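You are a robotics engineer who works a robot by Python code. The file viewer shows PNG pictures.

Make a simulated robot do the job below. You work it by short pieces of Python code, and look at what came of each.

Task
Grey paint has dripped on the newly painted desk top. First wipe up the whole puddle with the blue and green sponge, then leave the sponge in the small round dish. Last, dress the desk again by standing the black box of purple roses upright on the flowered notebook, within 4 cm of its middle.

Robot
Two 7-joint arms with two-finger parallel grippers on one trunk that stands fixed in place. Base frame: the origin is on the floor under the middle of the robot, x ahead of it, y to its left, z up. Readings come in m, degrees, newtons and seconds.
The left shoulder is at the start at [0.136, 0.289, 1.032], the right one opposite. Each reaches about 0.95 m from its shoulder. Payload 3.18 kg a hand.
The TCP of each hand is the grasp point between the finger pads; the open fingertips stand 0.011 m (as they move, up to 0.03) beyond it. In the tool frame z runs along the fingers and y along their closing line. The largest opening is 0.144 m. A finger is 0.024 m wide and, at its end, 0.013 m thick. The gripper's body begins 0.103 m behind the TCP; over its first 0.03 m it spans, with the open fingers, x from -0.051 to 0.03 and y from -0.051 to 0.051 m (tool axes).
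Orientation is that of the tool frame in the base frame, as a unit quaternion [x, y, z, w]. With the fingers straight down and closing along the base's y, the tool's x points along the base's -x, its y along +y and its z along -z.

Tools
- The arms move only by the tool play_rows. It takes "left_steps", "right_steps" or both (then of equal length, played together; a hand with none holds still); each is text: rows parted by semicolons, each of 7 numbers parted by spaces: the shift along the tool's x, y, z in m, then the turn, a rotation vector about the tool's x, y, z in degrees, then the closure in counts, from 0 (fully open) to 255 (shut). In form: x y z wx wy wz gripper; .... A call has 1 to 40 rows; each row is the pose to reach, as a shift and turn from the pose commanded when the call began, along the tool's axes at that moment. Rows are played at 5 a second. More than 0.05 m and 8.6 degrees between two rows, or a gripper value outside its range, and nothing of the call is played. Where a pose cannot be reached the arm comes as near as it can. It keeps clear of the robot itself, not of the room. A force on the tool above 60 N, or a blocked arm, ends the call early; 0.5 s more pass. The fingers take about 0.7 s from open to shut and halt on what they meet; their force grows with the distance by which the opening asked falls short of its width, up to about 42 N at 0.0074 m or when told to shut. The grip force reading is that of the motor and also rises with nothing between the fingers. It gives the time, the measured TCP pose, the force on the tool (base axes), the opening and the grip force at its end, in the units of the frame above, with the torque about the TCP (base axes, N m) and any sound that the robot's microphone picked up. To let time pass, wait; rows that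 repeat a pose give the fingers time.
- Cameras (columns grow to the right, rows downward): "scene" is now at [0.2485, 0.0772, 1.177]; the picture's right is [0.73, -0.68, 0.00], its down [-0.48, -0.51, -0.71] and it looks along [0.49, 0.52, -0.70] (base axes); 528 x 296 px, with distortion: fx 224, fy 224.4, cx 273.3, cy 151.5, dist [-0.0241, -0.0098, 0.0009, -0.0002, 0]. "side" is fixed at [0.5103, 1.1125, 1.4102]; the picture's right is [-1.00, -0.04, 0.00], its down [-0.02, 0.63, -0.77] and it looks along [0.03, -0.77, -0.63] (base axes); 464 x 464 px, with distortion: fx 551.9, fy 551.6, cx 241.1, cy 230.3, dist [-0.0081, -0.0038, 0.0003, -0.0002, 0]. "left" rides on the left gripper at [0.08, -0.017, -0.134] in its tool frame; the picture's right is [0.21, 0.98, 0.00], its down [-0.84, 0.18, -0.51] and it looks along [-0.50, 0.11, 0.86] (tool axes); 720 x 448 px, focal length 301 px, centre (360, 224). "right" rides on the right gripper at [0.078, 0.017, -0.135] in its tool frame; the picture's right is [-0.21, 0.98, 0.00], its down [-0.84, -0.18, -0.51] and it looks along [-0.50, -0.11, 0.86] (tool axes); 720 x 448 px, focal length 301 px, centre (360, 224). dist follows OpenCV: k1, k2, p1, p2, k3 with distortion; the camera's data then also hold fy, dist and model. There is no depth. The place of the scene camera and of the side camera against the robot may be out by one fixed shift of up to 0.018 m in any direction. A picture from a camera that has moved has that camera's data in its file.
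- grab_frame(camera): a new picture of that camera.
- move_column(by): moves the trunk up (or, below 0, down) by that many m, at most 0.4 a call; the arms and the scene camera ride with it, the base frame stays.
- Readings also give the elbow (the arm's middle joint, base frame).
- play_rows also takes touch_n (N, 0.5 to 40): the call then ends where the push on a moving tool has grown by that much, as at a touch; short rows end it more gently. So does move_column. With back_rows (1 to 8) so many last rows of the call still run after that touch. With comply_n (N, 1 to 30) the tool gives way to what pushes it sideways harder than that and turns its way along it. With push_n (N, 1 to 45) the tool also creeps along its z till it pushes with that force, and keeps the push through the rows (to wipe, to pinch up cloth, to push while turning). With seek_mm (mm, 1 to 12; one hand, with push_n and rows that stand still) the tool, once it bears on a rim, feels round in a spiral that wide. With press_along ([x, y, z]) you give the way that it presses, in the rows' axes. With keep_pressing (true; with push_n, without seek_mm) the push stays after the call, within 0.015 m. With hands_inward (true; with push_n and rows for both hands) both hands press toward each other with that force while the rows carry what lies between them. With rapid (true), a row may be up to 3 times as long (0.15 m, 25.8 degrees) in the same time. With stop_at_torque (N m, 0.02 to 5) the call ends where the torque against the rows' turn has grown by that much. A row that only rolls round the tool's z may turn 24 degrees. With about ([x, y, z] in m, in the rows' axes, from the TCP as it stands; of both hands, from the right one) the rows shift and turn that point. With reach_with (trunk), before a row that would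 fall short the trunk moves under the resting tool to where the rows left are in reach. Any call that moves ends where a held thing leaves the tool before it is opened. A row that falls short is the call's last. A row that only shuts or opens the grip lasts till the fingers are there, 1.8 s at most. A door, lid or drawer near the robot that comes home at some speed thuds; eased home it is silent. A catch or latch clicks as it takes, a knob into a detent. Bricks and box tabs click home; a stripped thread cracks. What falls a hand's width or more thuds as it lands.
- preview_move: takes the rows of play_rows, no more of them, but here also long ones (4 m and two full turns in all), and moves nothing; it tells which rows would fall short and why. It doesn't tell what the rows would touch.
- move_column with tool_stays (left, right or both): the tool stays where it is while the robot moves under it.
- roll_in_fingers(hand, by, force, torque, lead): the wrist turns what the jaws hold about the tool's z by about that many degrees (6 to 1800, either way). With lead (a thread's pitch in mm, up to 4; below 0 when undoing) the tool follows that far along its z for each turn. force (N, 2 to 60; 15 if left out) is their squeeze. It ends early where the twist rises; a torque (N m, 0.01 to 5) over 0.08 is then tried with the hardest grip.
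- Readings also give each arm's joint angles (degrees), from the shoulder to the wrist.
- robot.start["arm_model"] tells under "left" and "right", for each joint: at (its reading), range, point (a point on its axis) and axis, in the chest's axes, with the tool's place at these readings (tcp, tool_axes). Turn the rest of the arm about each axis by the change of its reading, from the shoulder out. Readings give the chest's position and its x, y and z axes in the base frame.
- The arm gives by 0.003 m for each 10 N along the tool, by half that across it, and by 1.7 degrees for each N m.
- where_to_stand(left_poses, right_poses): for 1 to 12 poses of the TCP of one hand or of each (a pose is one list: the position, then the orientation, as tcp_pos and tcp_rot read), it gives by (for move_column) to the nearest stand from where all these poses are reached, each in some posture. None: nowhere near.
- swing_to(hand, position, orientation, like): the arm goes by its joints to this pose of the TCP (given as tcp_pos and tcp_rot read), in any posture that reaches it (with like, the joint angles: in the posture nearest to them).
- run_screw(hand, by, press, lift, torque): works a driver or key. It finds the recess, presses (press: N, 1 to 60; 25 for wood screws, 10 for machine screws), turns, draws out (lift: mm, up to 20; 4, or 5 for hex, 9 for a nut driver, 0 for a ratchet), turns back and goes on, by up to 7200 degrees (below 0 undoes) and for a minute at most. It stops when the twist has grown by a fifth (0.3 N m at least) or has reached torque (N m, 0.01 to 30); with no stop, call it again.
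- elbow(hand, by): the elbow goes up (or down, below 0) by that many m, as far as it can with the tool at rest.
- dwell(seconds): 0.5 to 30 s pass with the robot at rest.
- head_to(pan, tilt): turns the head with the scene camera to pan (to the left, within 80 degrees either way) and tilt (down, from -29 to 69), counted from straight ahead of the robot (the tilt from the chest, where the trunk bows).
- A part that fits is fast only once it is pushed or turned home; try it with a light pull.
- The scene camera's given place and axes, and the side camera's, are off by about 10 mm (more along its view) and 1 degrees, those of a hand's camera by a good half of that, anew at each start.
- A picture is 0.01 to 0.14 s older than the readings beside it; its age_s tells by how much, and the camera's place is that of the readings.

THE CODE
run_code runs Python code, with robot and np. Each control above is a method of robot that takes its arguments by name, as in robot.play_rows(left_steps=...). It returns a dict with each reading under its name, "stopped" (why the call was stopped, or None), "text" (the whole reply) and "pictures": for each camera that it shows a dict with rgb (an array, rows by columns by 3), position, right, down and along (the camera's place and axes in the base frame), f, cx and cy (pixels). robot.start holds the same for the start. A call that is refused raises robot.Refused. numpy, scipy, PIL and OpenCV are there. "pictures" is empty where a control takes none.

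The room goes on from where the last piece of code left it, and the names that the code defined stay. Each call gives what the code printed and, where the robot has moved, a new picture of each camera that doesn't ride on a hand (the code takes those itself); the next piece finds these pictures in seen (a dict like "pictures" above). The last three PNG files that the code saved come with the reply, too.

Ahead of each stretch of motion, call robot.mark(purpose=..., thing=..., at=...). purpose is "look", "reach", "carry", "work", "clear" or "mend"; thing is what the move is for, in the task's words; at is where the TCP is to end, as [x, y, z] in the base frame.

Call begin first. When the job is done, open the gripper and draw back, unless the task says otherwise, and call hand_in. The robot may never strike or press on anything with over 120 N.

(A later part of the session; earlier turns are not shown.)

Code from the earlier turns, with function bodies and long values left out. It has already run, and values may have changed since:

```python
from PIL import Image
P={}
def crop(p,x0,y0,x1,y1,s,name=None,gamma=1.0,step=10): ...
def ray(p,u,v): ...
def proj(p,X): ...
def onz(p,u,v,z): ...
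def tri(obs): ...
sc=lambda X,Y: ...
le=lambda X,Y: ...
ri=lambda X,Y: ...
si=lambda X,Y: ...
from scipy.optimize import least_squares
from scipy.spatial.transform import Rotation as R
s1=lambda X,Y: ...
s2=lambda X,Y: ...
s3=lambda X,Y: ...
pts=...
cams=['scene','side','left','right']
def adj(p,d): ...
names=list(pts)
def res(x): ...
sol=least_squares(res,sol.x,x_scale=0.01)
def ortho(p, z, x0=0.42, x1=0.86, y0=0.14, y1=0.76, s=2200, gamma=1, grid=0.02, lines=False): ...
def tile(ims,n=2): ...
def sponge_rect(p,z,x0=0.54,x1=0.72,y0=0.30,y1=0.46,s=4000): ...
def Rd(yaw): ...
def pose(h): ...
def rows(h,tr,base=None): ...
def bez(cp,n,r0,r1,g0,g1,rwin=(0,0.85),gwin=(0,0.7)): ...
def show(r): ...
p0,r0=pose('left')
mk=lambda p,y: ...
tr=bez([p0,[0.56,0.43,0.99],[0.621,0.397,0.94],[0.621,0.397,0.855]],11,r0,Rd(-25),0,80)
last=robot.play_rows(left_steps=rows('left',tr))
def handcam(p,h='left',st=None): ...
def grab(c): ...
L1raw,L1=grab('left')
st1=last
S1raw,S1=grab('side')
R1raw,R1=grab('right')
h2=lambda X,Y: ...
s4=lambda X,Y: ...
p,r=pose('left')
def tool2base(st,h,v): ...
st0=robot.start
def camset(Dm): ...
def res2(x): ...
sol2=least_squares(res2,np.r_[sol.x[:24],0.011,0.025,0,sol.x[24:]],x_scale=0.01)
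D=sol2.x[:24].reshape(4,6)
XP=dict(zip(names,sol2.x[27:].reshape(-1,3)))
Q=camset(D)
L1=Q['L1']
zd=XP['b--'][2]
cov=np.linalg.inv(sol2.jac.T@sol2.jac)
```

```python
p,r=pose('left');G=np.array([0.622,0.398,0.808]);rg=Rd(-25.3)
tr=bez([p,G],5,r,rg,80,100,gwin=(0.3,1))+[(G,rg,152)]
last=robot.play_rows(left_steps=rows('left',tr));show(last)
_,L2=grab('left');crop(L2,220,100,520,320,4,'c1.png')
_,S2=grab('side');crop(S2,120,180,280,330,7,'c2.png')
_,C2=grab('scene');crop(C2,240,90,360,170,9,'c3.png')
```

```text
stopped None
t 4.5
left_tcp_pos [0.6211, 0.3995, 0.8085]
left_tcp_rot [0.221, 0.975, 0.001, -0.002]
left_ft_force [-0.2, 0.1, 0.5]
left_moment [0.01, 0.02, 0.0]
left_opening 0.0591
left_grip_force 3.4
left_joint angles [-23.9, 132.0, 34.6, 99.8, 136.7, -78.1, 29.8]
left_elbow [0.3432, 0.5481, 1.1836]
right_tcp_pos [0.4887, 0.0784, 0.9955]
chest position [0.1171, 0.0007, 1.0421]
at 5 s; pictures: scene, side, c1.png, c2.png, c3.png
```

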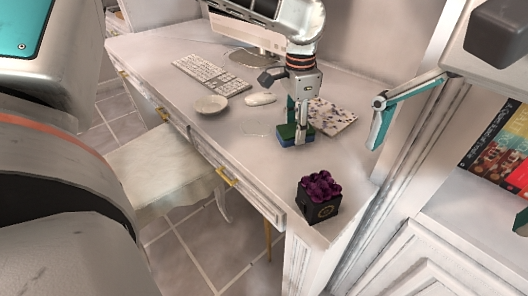

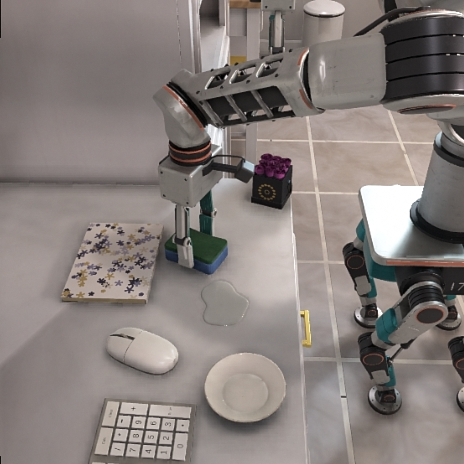

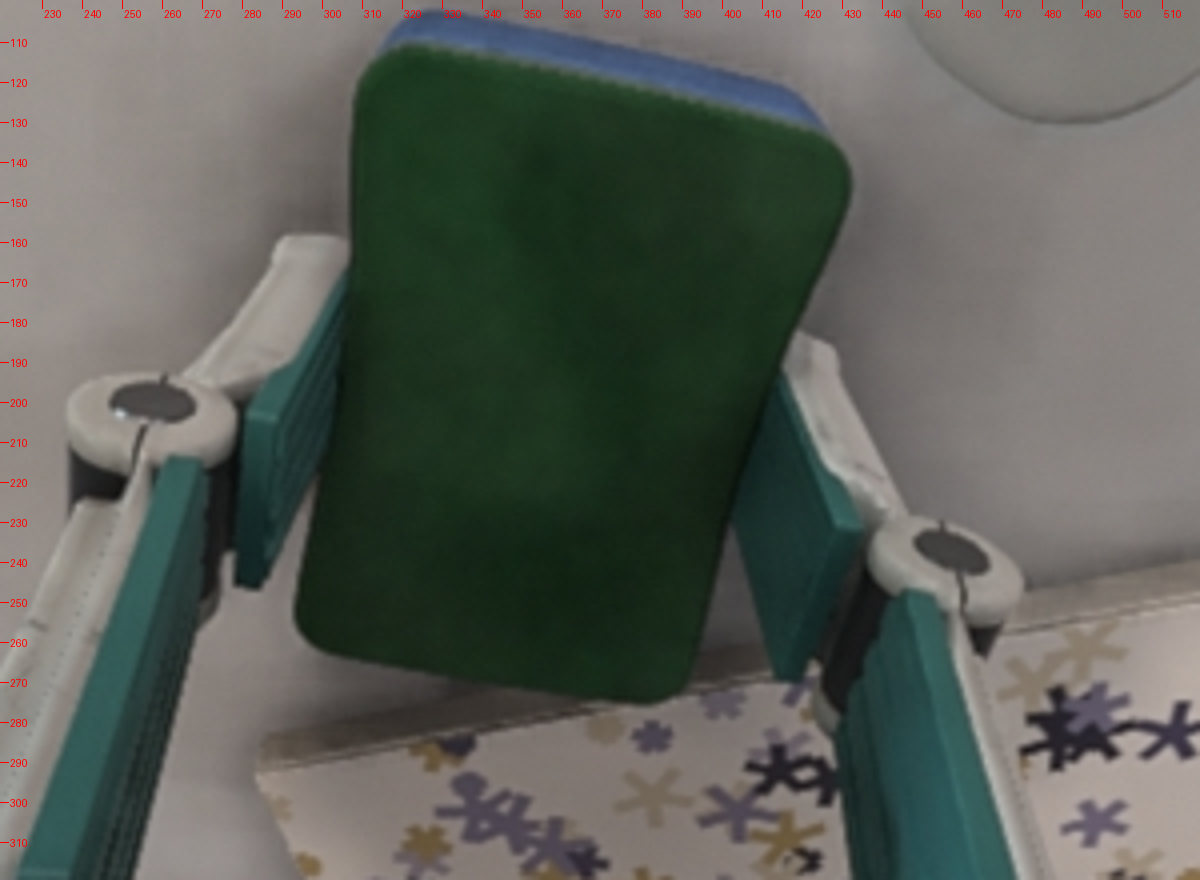

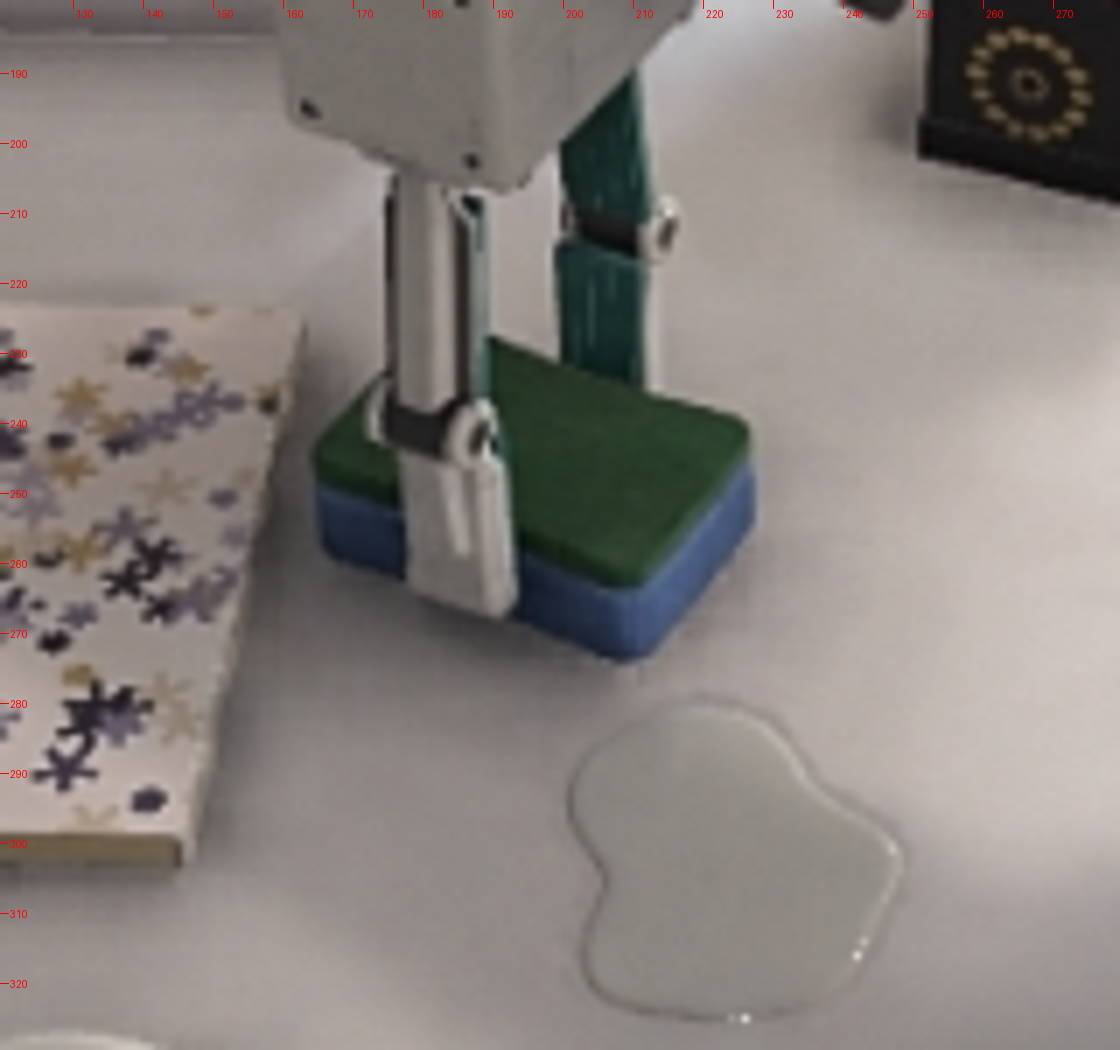

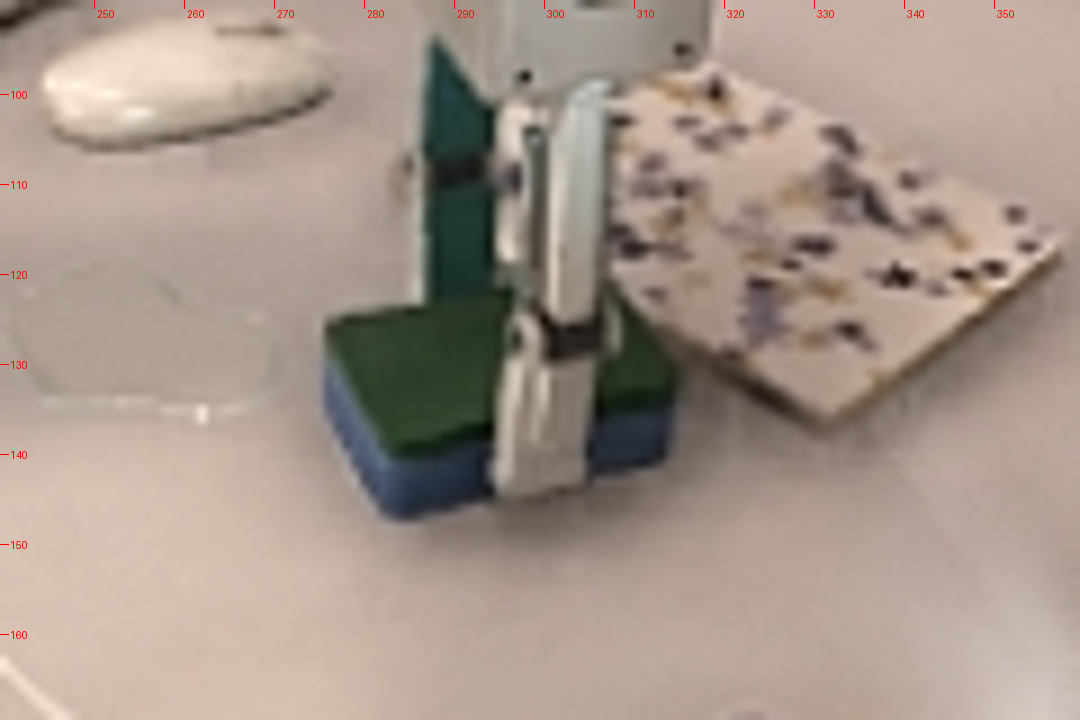

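```python
robot.mark(purpose='carry',thing='blue and green sponge',at=[0.568,0.415,0.8085])
p,r=pose('left');GS=172
W0=np.array([0.568,0.415,0.8085])
tr=[(p,r,GS)]+bez([p,p+[-0.005,0,0.02],W0+[0.005,0,0.02],W0],7,r,Rd(0),GS,GS,rwin=(0.1,0.85))
last=robot.play_rows(left_steps=rows('left',tr));show(last)
def look3():
    global LL,SS,CC
    _,LL=grab('left');Image.fromarray(LL['rgb']).resize((1440,896),Image.LANCZOS).save('c1.png')
    _,SS=grab('side');crop(SS,140,200,310,370,7,'c2.png')
    _,CC=grab('scene');crop(CC,190,80,330,170,9,'c3.png')
look3()
```

```text
stopped None
t 7.1
left_tcp_pos [0.57, 0.4147, 0.8083]
left_tcp_rot [-0.001, 1.0, -0.004, 0.001]
left_ft_force [2.0, -0.2, 3.4]
left_moment [0.0, -0.03, -0.02]
left_opening 0.0473
left_grip_force 6.5
left_joint angles [-12.8, 127.8, 24.5, 110.3, 134.2, -74.4, 55.7]
left_elbow [0.3007, 0.5707, 1.1983]
right_tcp_pos [0.4888, 0.0783, 0.9953]
chest position [0.1176, -0.0001, 1.0407]
at 7 s; pictures: scene, side, c1.png, c2.png, c3.png
```

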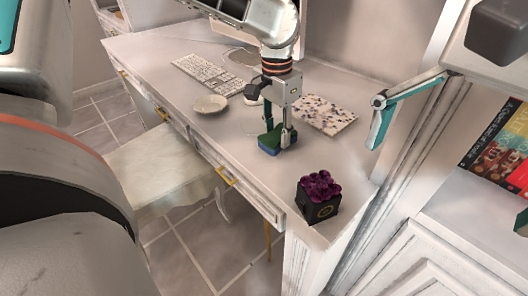

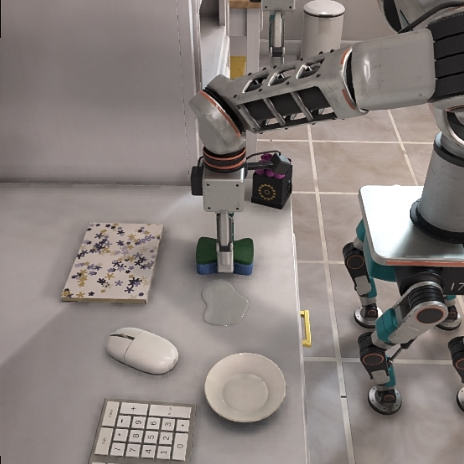

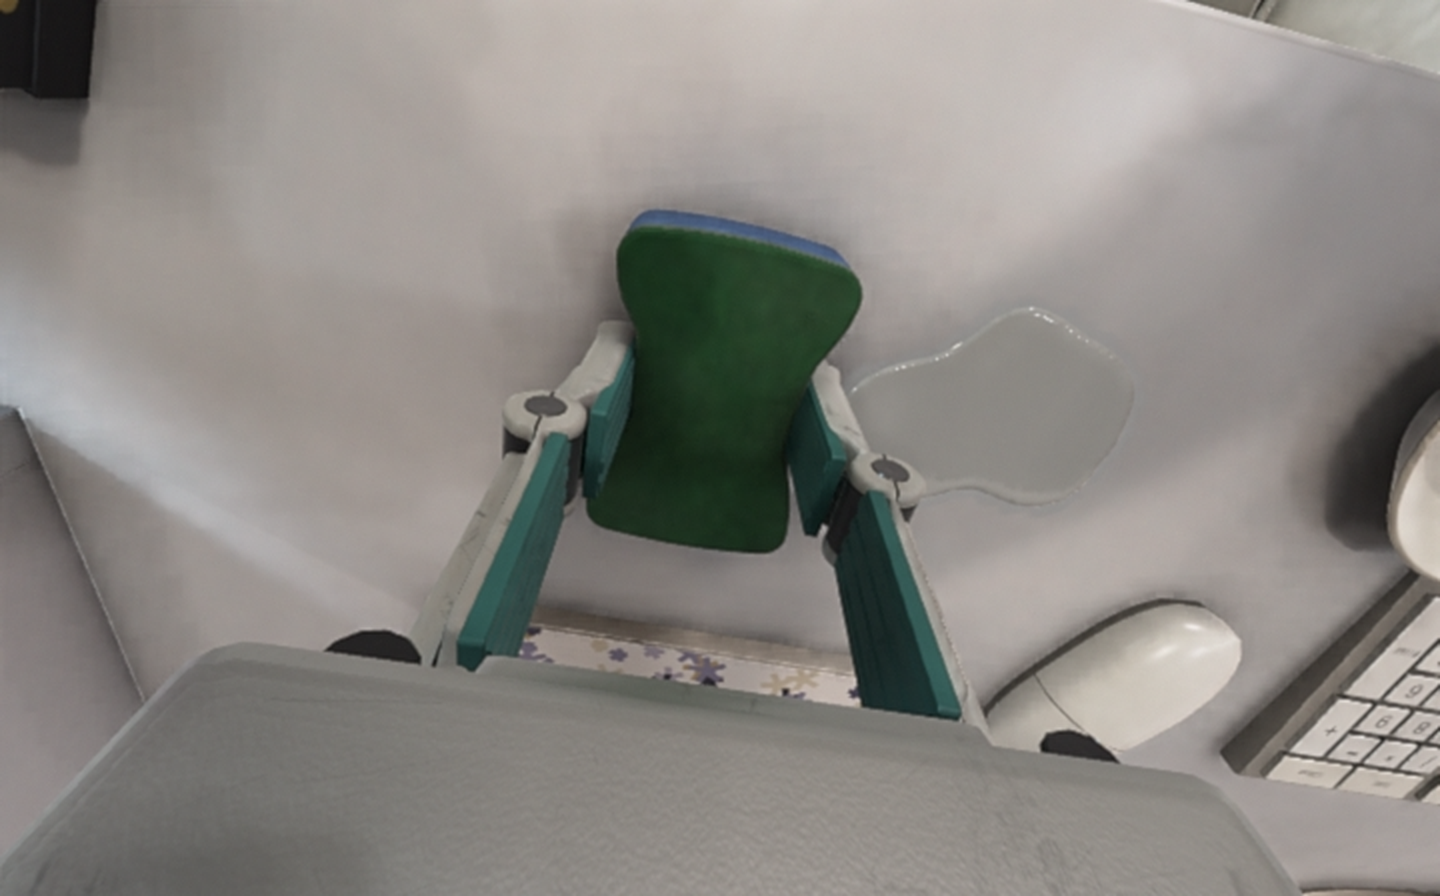

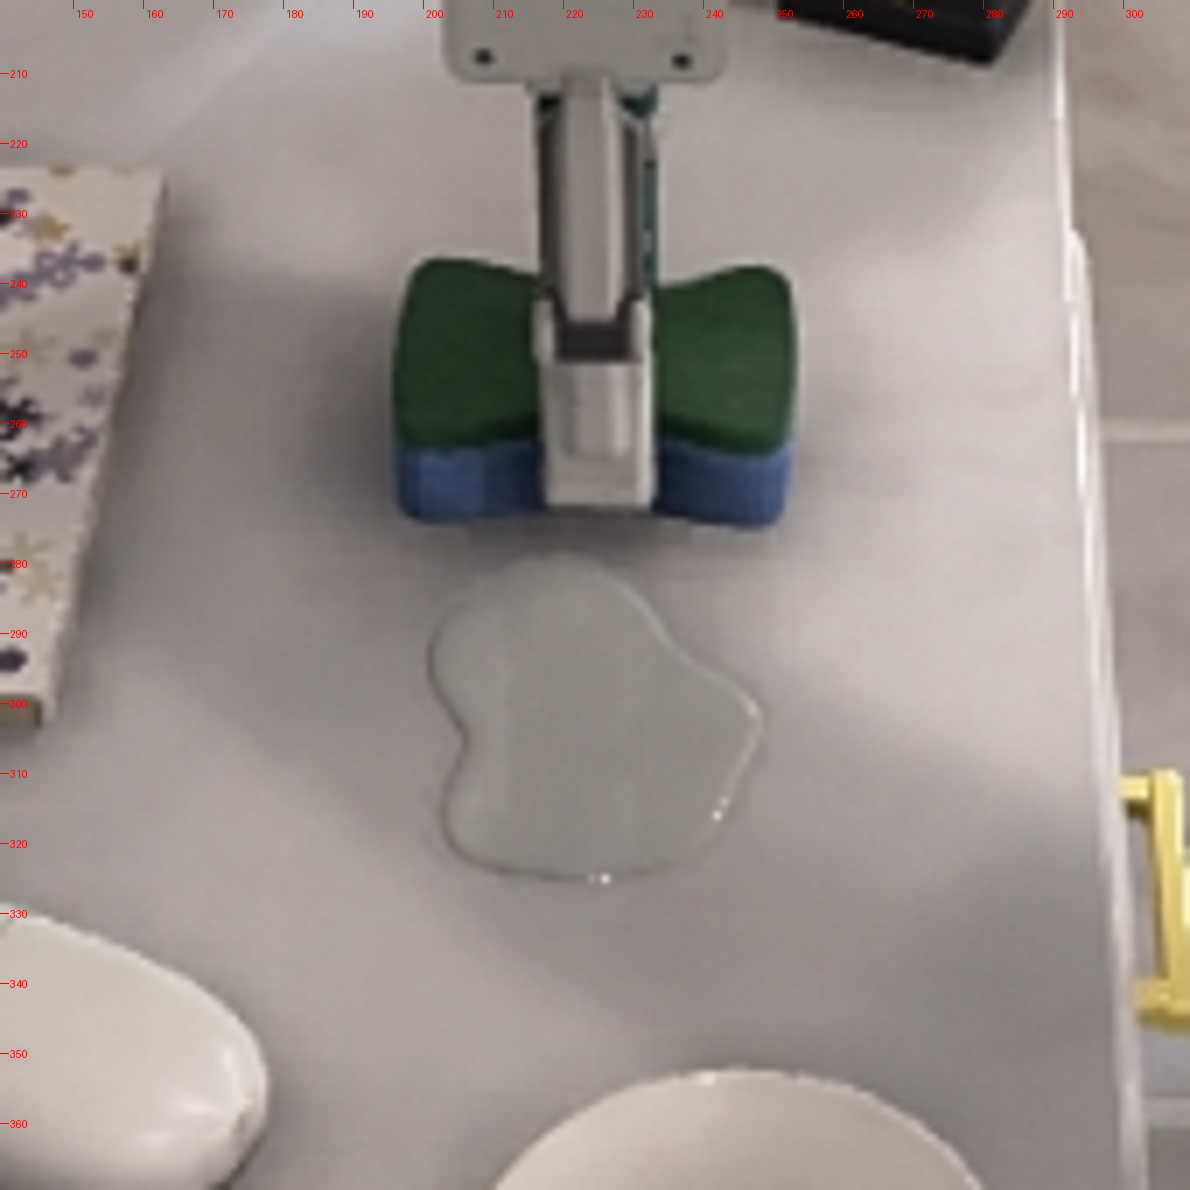

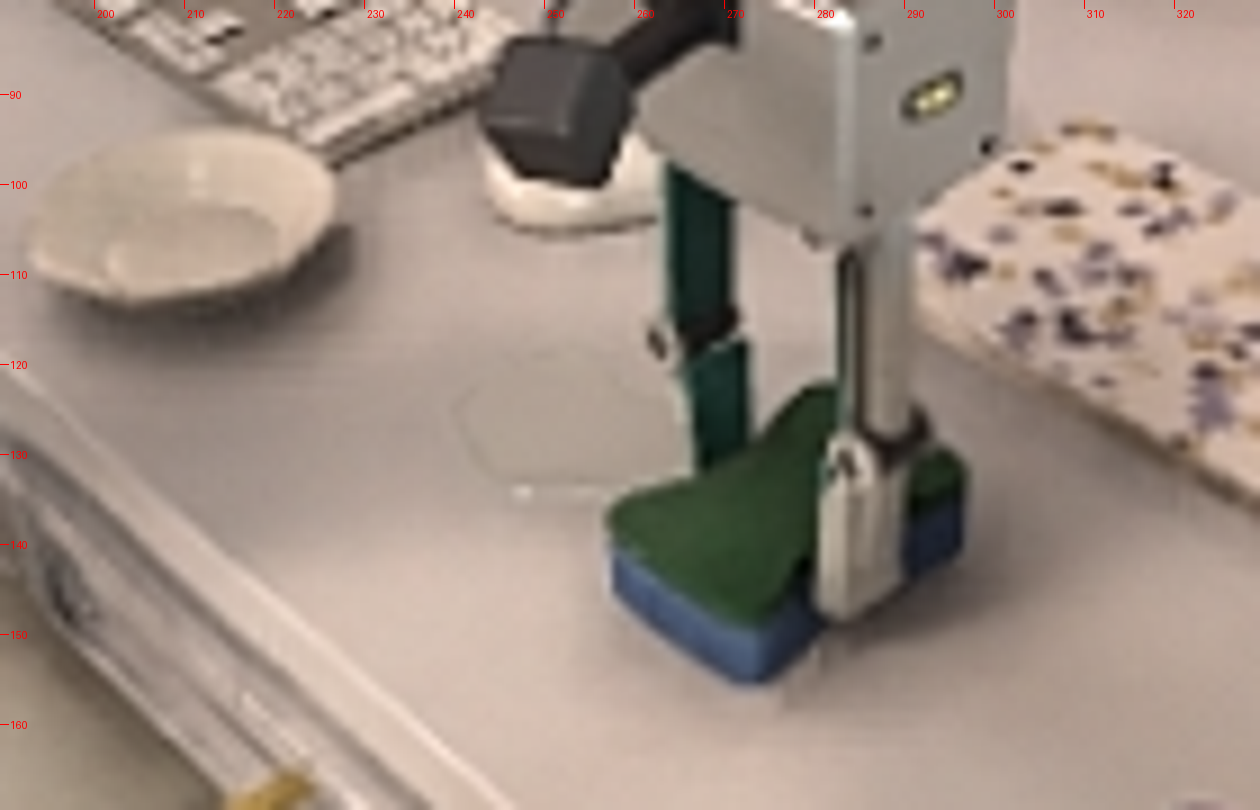

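```python
robot.mark(purpose='work',thing='puddle of grey paint',at=[0.568,0.568,0.808])
n=20
u=np.arange(1,n+1)/n
v=np.minimum(1,np.minimum(np.arange(1,n+1),np.arange(n,0,-1))/3);s=np.cumsum(v)/v.sum()
tr=[(W0+[0,0.153*k,0],Rd(0),GS) for k in s]
last=robot.play_rows(left_steps=rows('left',tr,base=(W0,Rd(0))),push_n=4.5);show(last);print(last['text'][:400])
look3()
```

```text
stopped None
t 11.5
left_tcp_pos [0.5689, 0.5665, 0.8064]
left_tcp_rot [0.0, 1.0, -0.004, 0.0]
left_ft_force [-0.2, -2.6, 4.2]
left_moment [-0.14, 0.0, -0.01]
left_opening 0.0473
left_grip_force 6.7
left_joint angles [-7.4, 114.9, 17.4, 95.9, 135.3, -84.8, 37.6]
left_elbow [0.2493, 0.6147, 1.1546]
right_tcp_pos [0.4885, 0.078, 0.9957]
chest position [0.1173, -0.0004, 1.0407]
t: 11.5
left_tcp_pos: [0.5689, 0.5665, 0.8064]
left_tcp_rot: [0.0, 1.0, -0.004, 0.0]
left_ft_force: [-0.2, -2.6, 4.2]
left_moment: [-0.14, 0.0, -0.01]
left_opening: 0.0473
left_grip_force: 6.7
left_joint angles: [-7.4, 114.9, 17.4, 95.9, 135.3, -84.8, 37.6]
left_elbow: [0.2493, 0.6147, 1.1546]
right_tcp_pos: [0.4885, 0.078, 0.9957]
right_tcp_rot: [0.0, 1.0, 0.0, -0.001]
right_ft_force: [-0.1, 0.8,
at 12 s; pictures: scene, side, c1.png, c2.png, c3.png
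```

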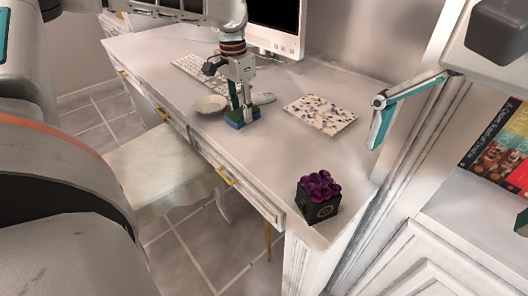

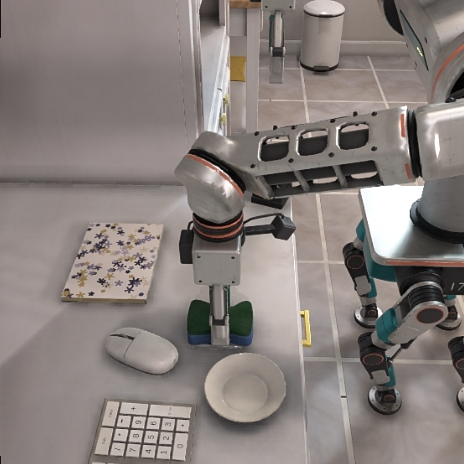

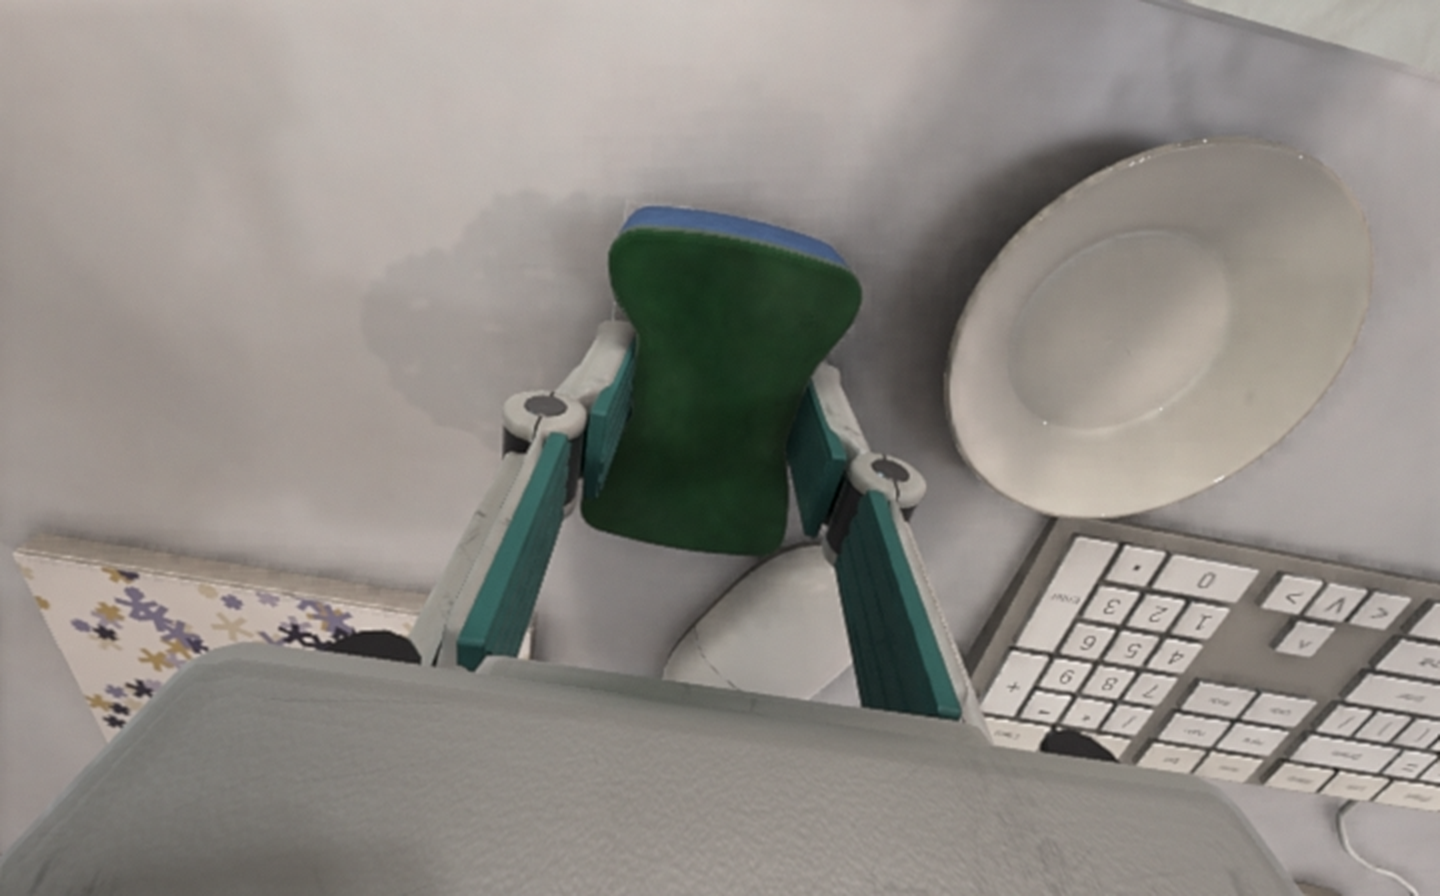

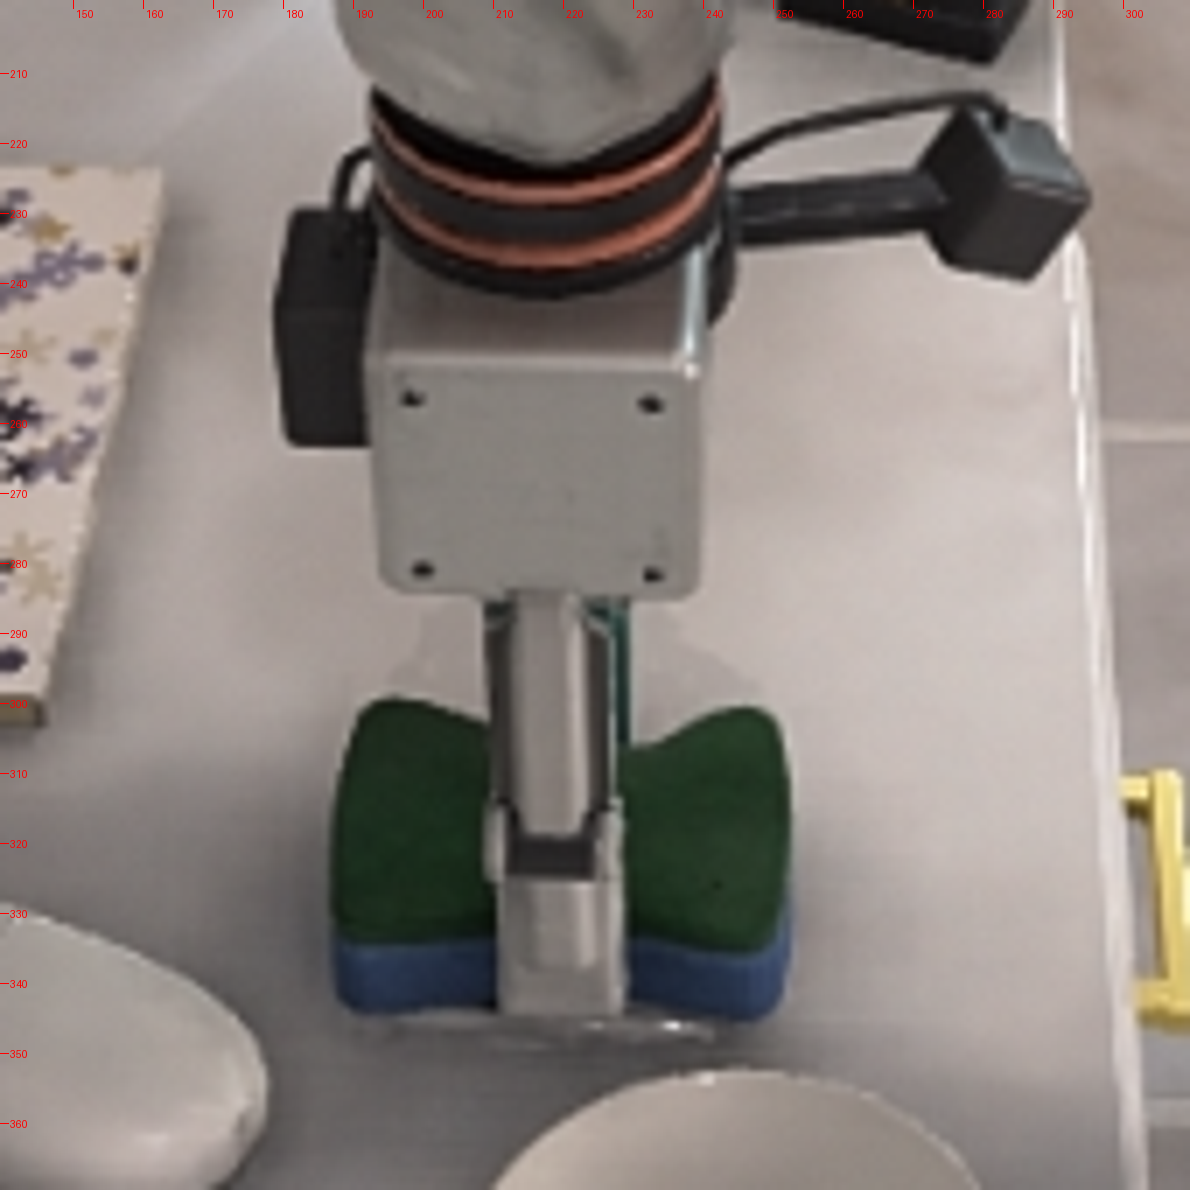

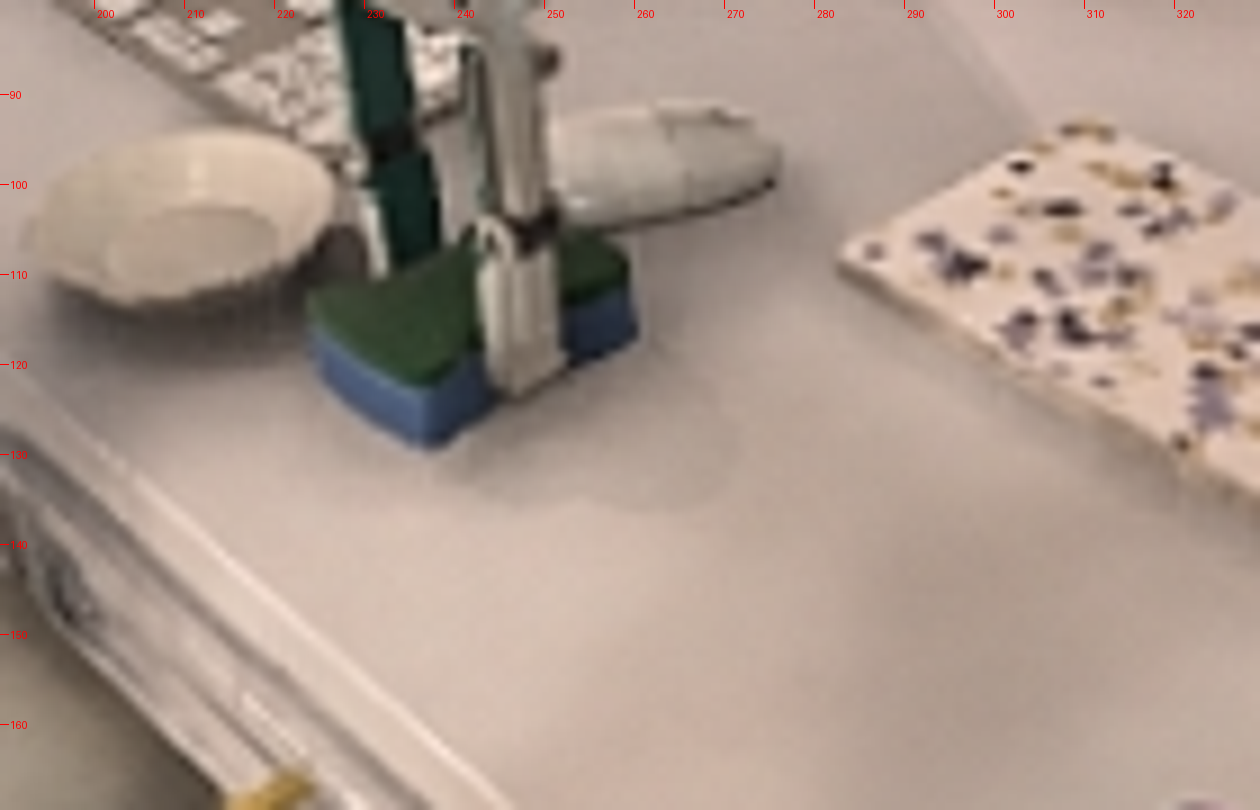

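```python
def avg(c,n=6):
    a=[]
    for i in range(n):
        _,q=grab(c);a.append(q['rgb'].astype(float))
    q=dict(q);q['rgb']=np.mean(a,0).round().astype(np.uint8);return q
def stretch(q,lo,hi):
    q=dict(q);q['rgb']=np.clip((q['rgb'].astype(float)-lo)/(hi-lo)*255,0,255).astype(np.uint8);return q
SS=avg('side',3)
ortho(stretch(SS,40,190),zd,0.48,0.68,0.50,0.70,5500,grid=0.01).save('c1.png')
ortho(stretch(LL,60,200),zd,0.46,0.70,0.42,0.74,4000,grid=0.02).save('c2.png')
tile([ortho(q,zd+0.024,0.46,0.68,0.55,0.75,3200,grid=0.02) for q in (LL,SS)]).save('c3.png')
```

```text
at 12 s; pictures: c1.png, c2.png, c3.png
```

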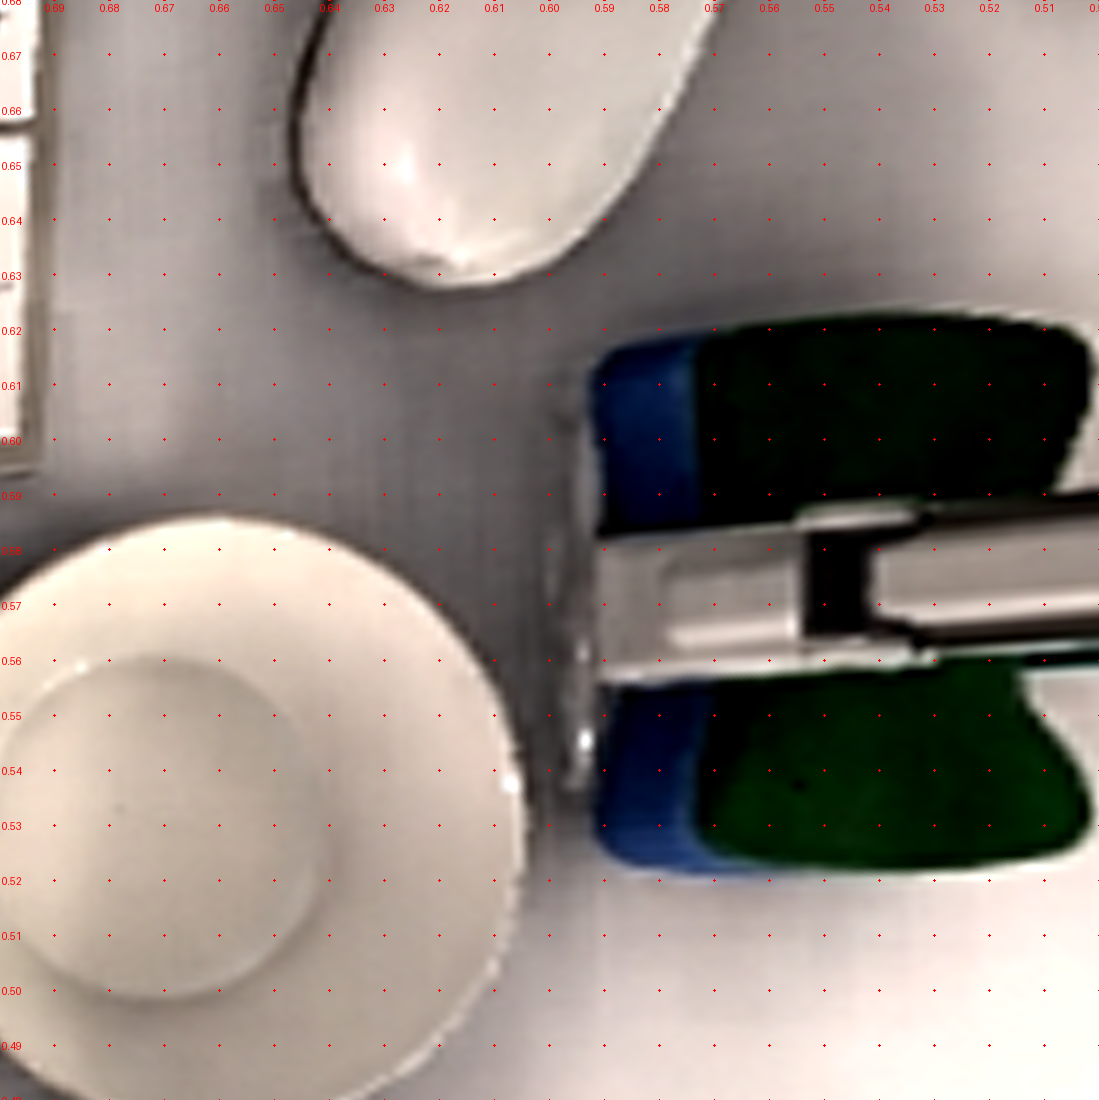

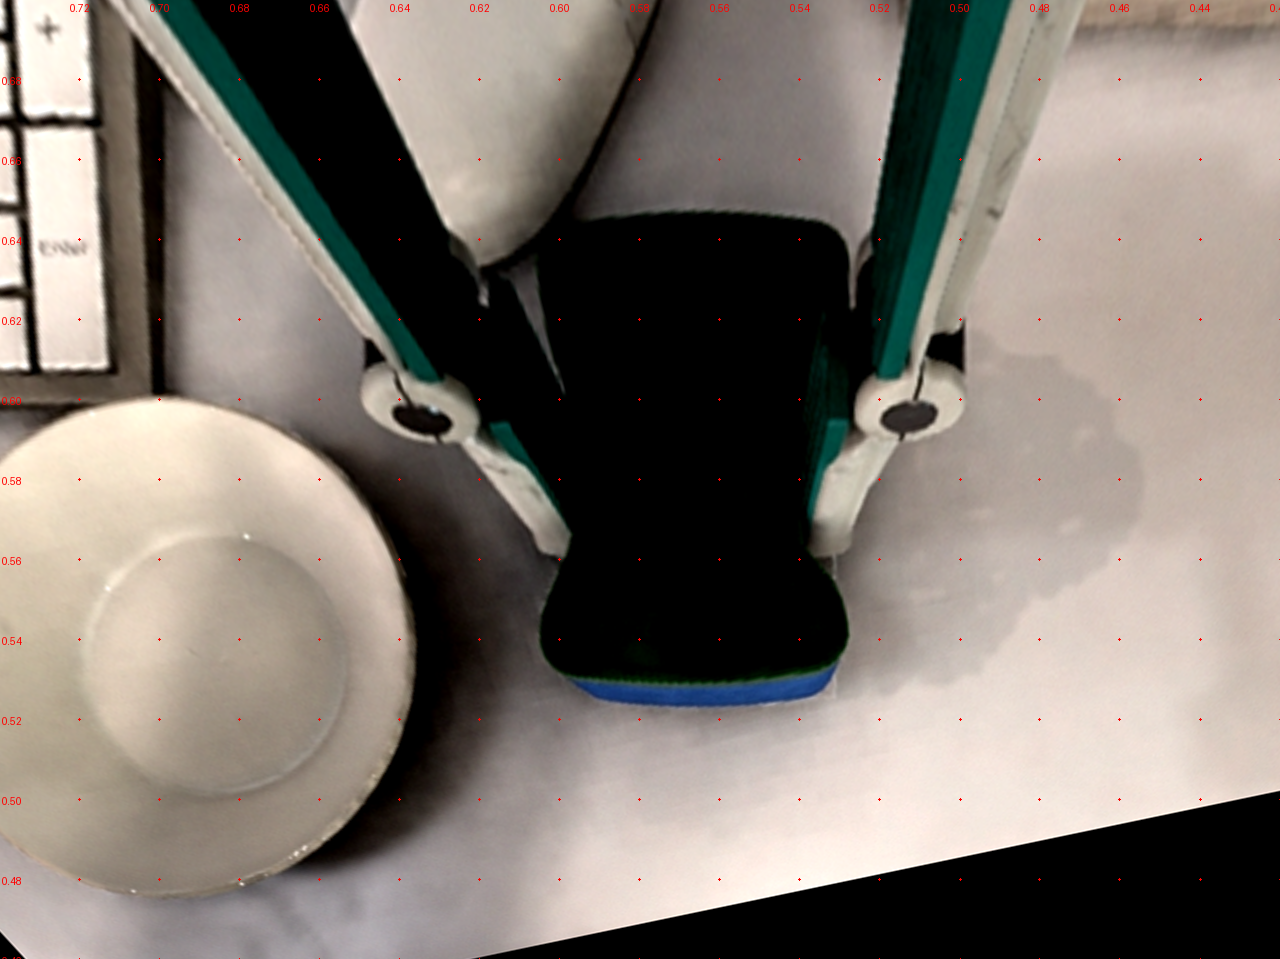

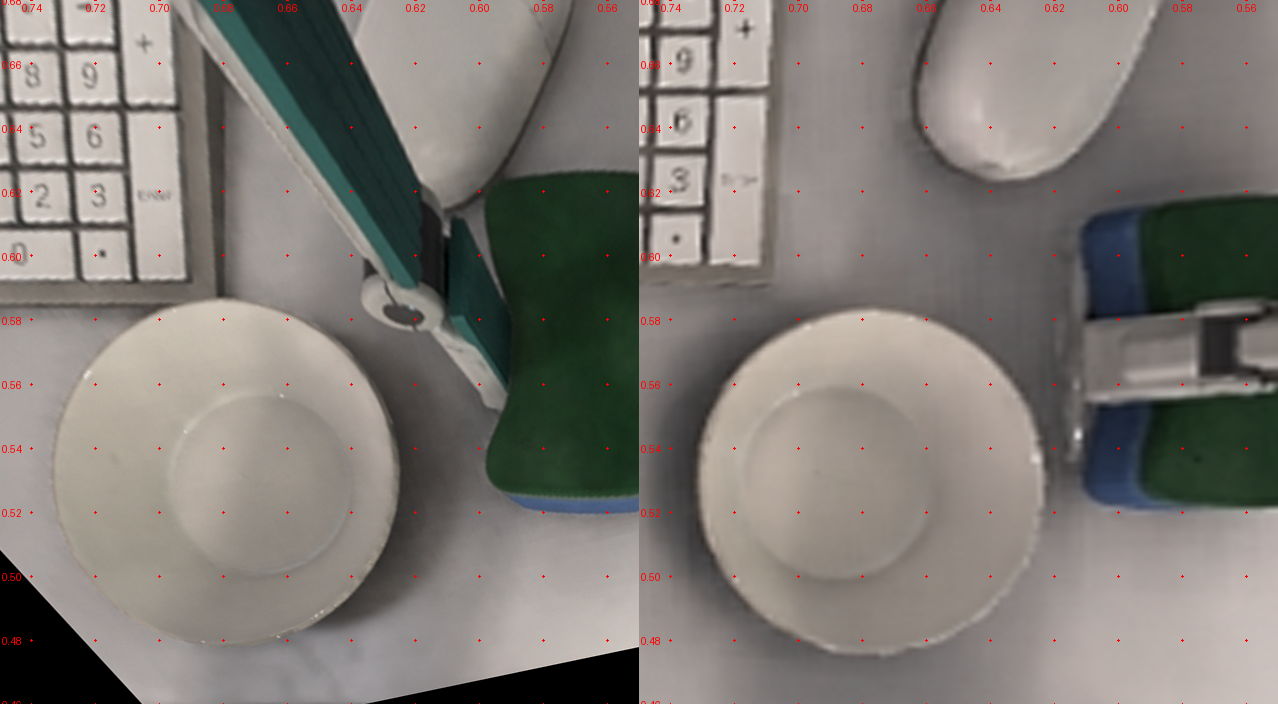

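```python
robot.mark(purpose='work',thing='puddle of grey paint',at=[0.568,0.42,0.807])
p,r=pose('left')
pc=np.array([0.568,0.568,p[2]-0.001])  # commanded pose estimate
W1=np.array([0.5695,0.586,0.808])
tr=[(pc+[0,0,0.008],Rd(0),GS),(pc+[0.0005,0.003,0.014],Rd(0),GS),(W1+[0,-0.004,0.012],Rd(0),GS),(W1+[0,0,0.006],Rd(0),GS),(W1,Rd(0),GS)]
last=robot.play_rows(left_steps=rows('left',tr,base=(pc,Rd(0))));show(last)
_,SS=grab('side');ortho(stretch(SS,40,190),zd,0.48,0.68,0.50,0.70,5500,grid=0.01).save('c1.png')
_,LL=grab('left');Image.fromarray(LL['rgb']).resize((1440,896),Image.LANCZOS).save('c2.png')
```

```text
stopped None
t 13.5
left_tcp_pos [0.571, 0.5862, 0.8075]
left_tcp_rot [0.0, 1.0, -0.001, 0.003]
left_ft_force [0.3, -0.4, 4.0]
left_moment [0.01, 0.0, 0.01]
left_opening 0.0473
left_grip_force 6.7
left_joint angles [-7.3, 114.4, 17.0, 93.3, 135.3, -85.5, 35.2]
left_elbow [0.245, 0.6166, 1.1491]
right_tcp_pos [0.4885, 0.0782, 0.9957]
chest position [0.1173, -0.0002, 1.0408]
at 14 s; pictures: scene, side, c1.png, c2.png
```

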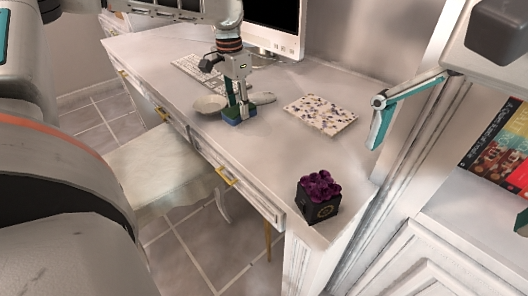

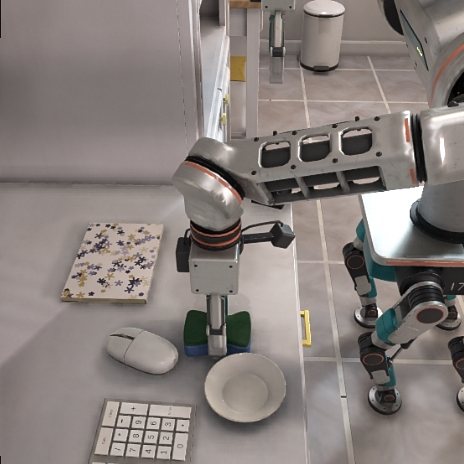

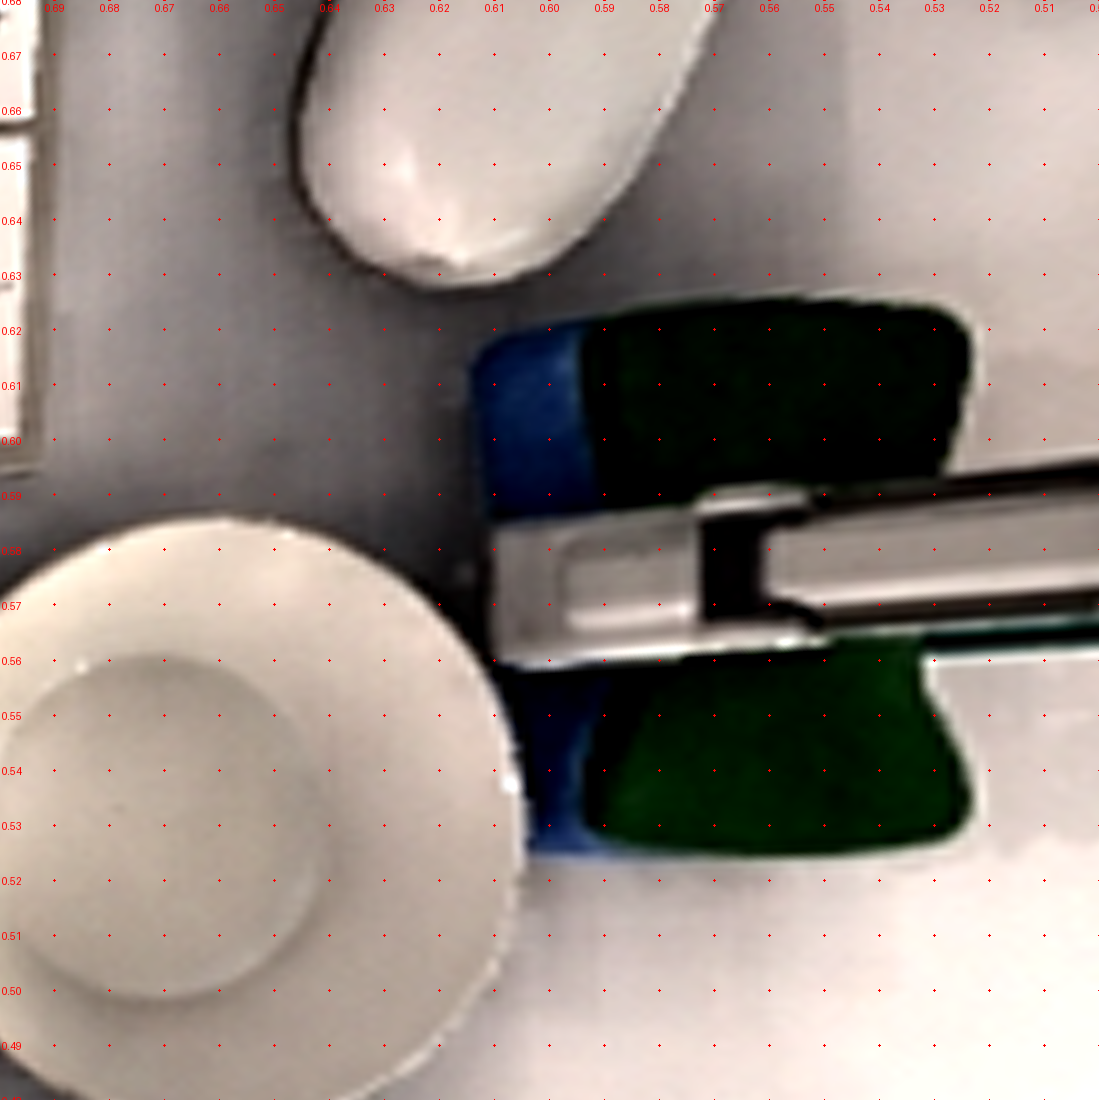

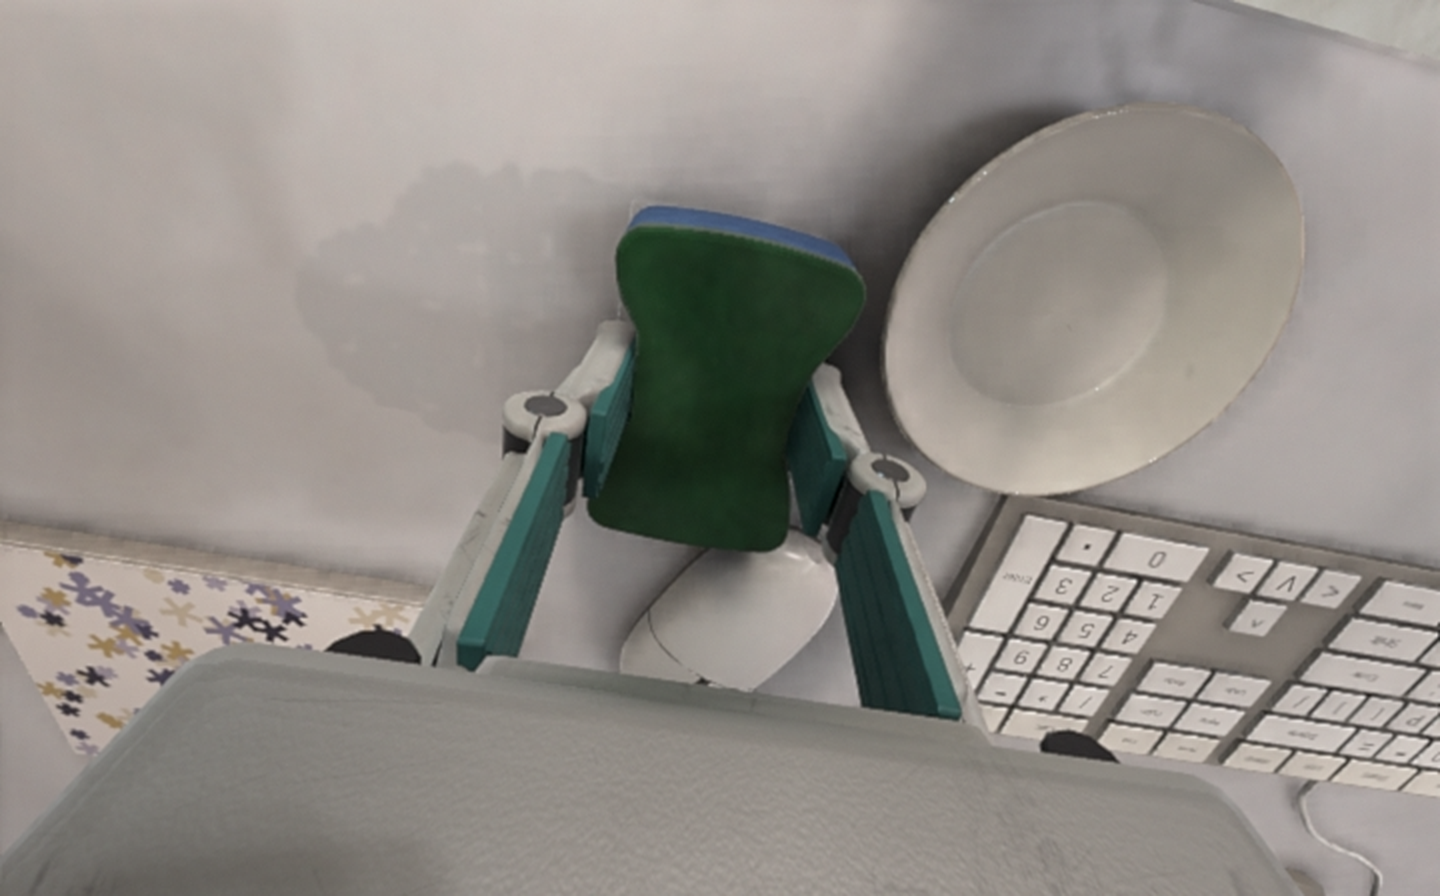

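```python
n=32
v=np.minimum(1,np.minimum(np.arange(1,n+1)/8,np.arange(n,0,-1)/3));s=np.cumsum(v)/v.sum()
tr=[(W1+[-0.0018*min(1,k*4),-0.158*k,0],Rd(0),GS) for k in s]
last=robot.play_rows(left_steps=rows('left',tr,base=(W1,Rd(0))),push_n=5);show(last)
SS=avg('side',3);LL=avg('left',3)
ortho(stretch(SS,90,200),zd,0.46,0.70,0.38,0.70,4000,grid=0.02).save('c1.png')
ortho(stretch(LL,80,200),zd,0.46,0.70,0.38,0.70,4000,grid=0.02).save('c2.png')
Image.fromarray(LL['rgb']).resize((1440,896),Image.LANCZOS).save('c3.png')
```

```text
stopped None
t 21.2
left_tcp_pos [0.5692, 0.4288, 0.8053]
left_tcp_rot [0.0, 1.0, 0.002, 0.003]
left_ft_force [-0.1, 3.1, 5.2]
left_moment [0.13, -0.02, -0.02]
left_opening 0.0473
left_grip_force 6.6
left_joint angles [-11.3, 128.2, 21.2, 109.8, 134.0, -72.6, 53.0]
left_elbow [0.2984, 0.5699, 1.2044]
right_tcp_pos [0.4884, 0.0784, 0.9956]
chest position [0.1173, -0.0, 1.0407]
at 21 s; pictures: scene, side, c1.png, c2.png, c3.png
```

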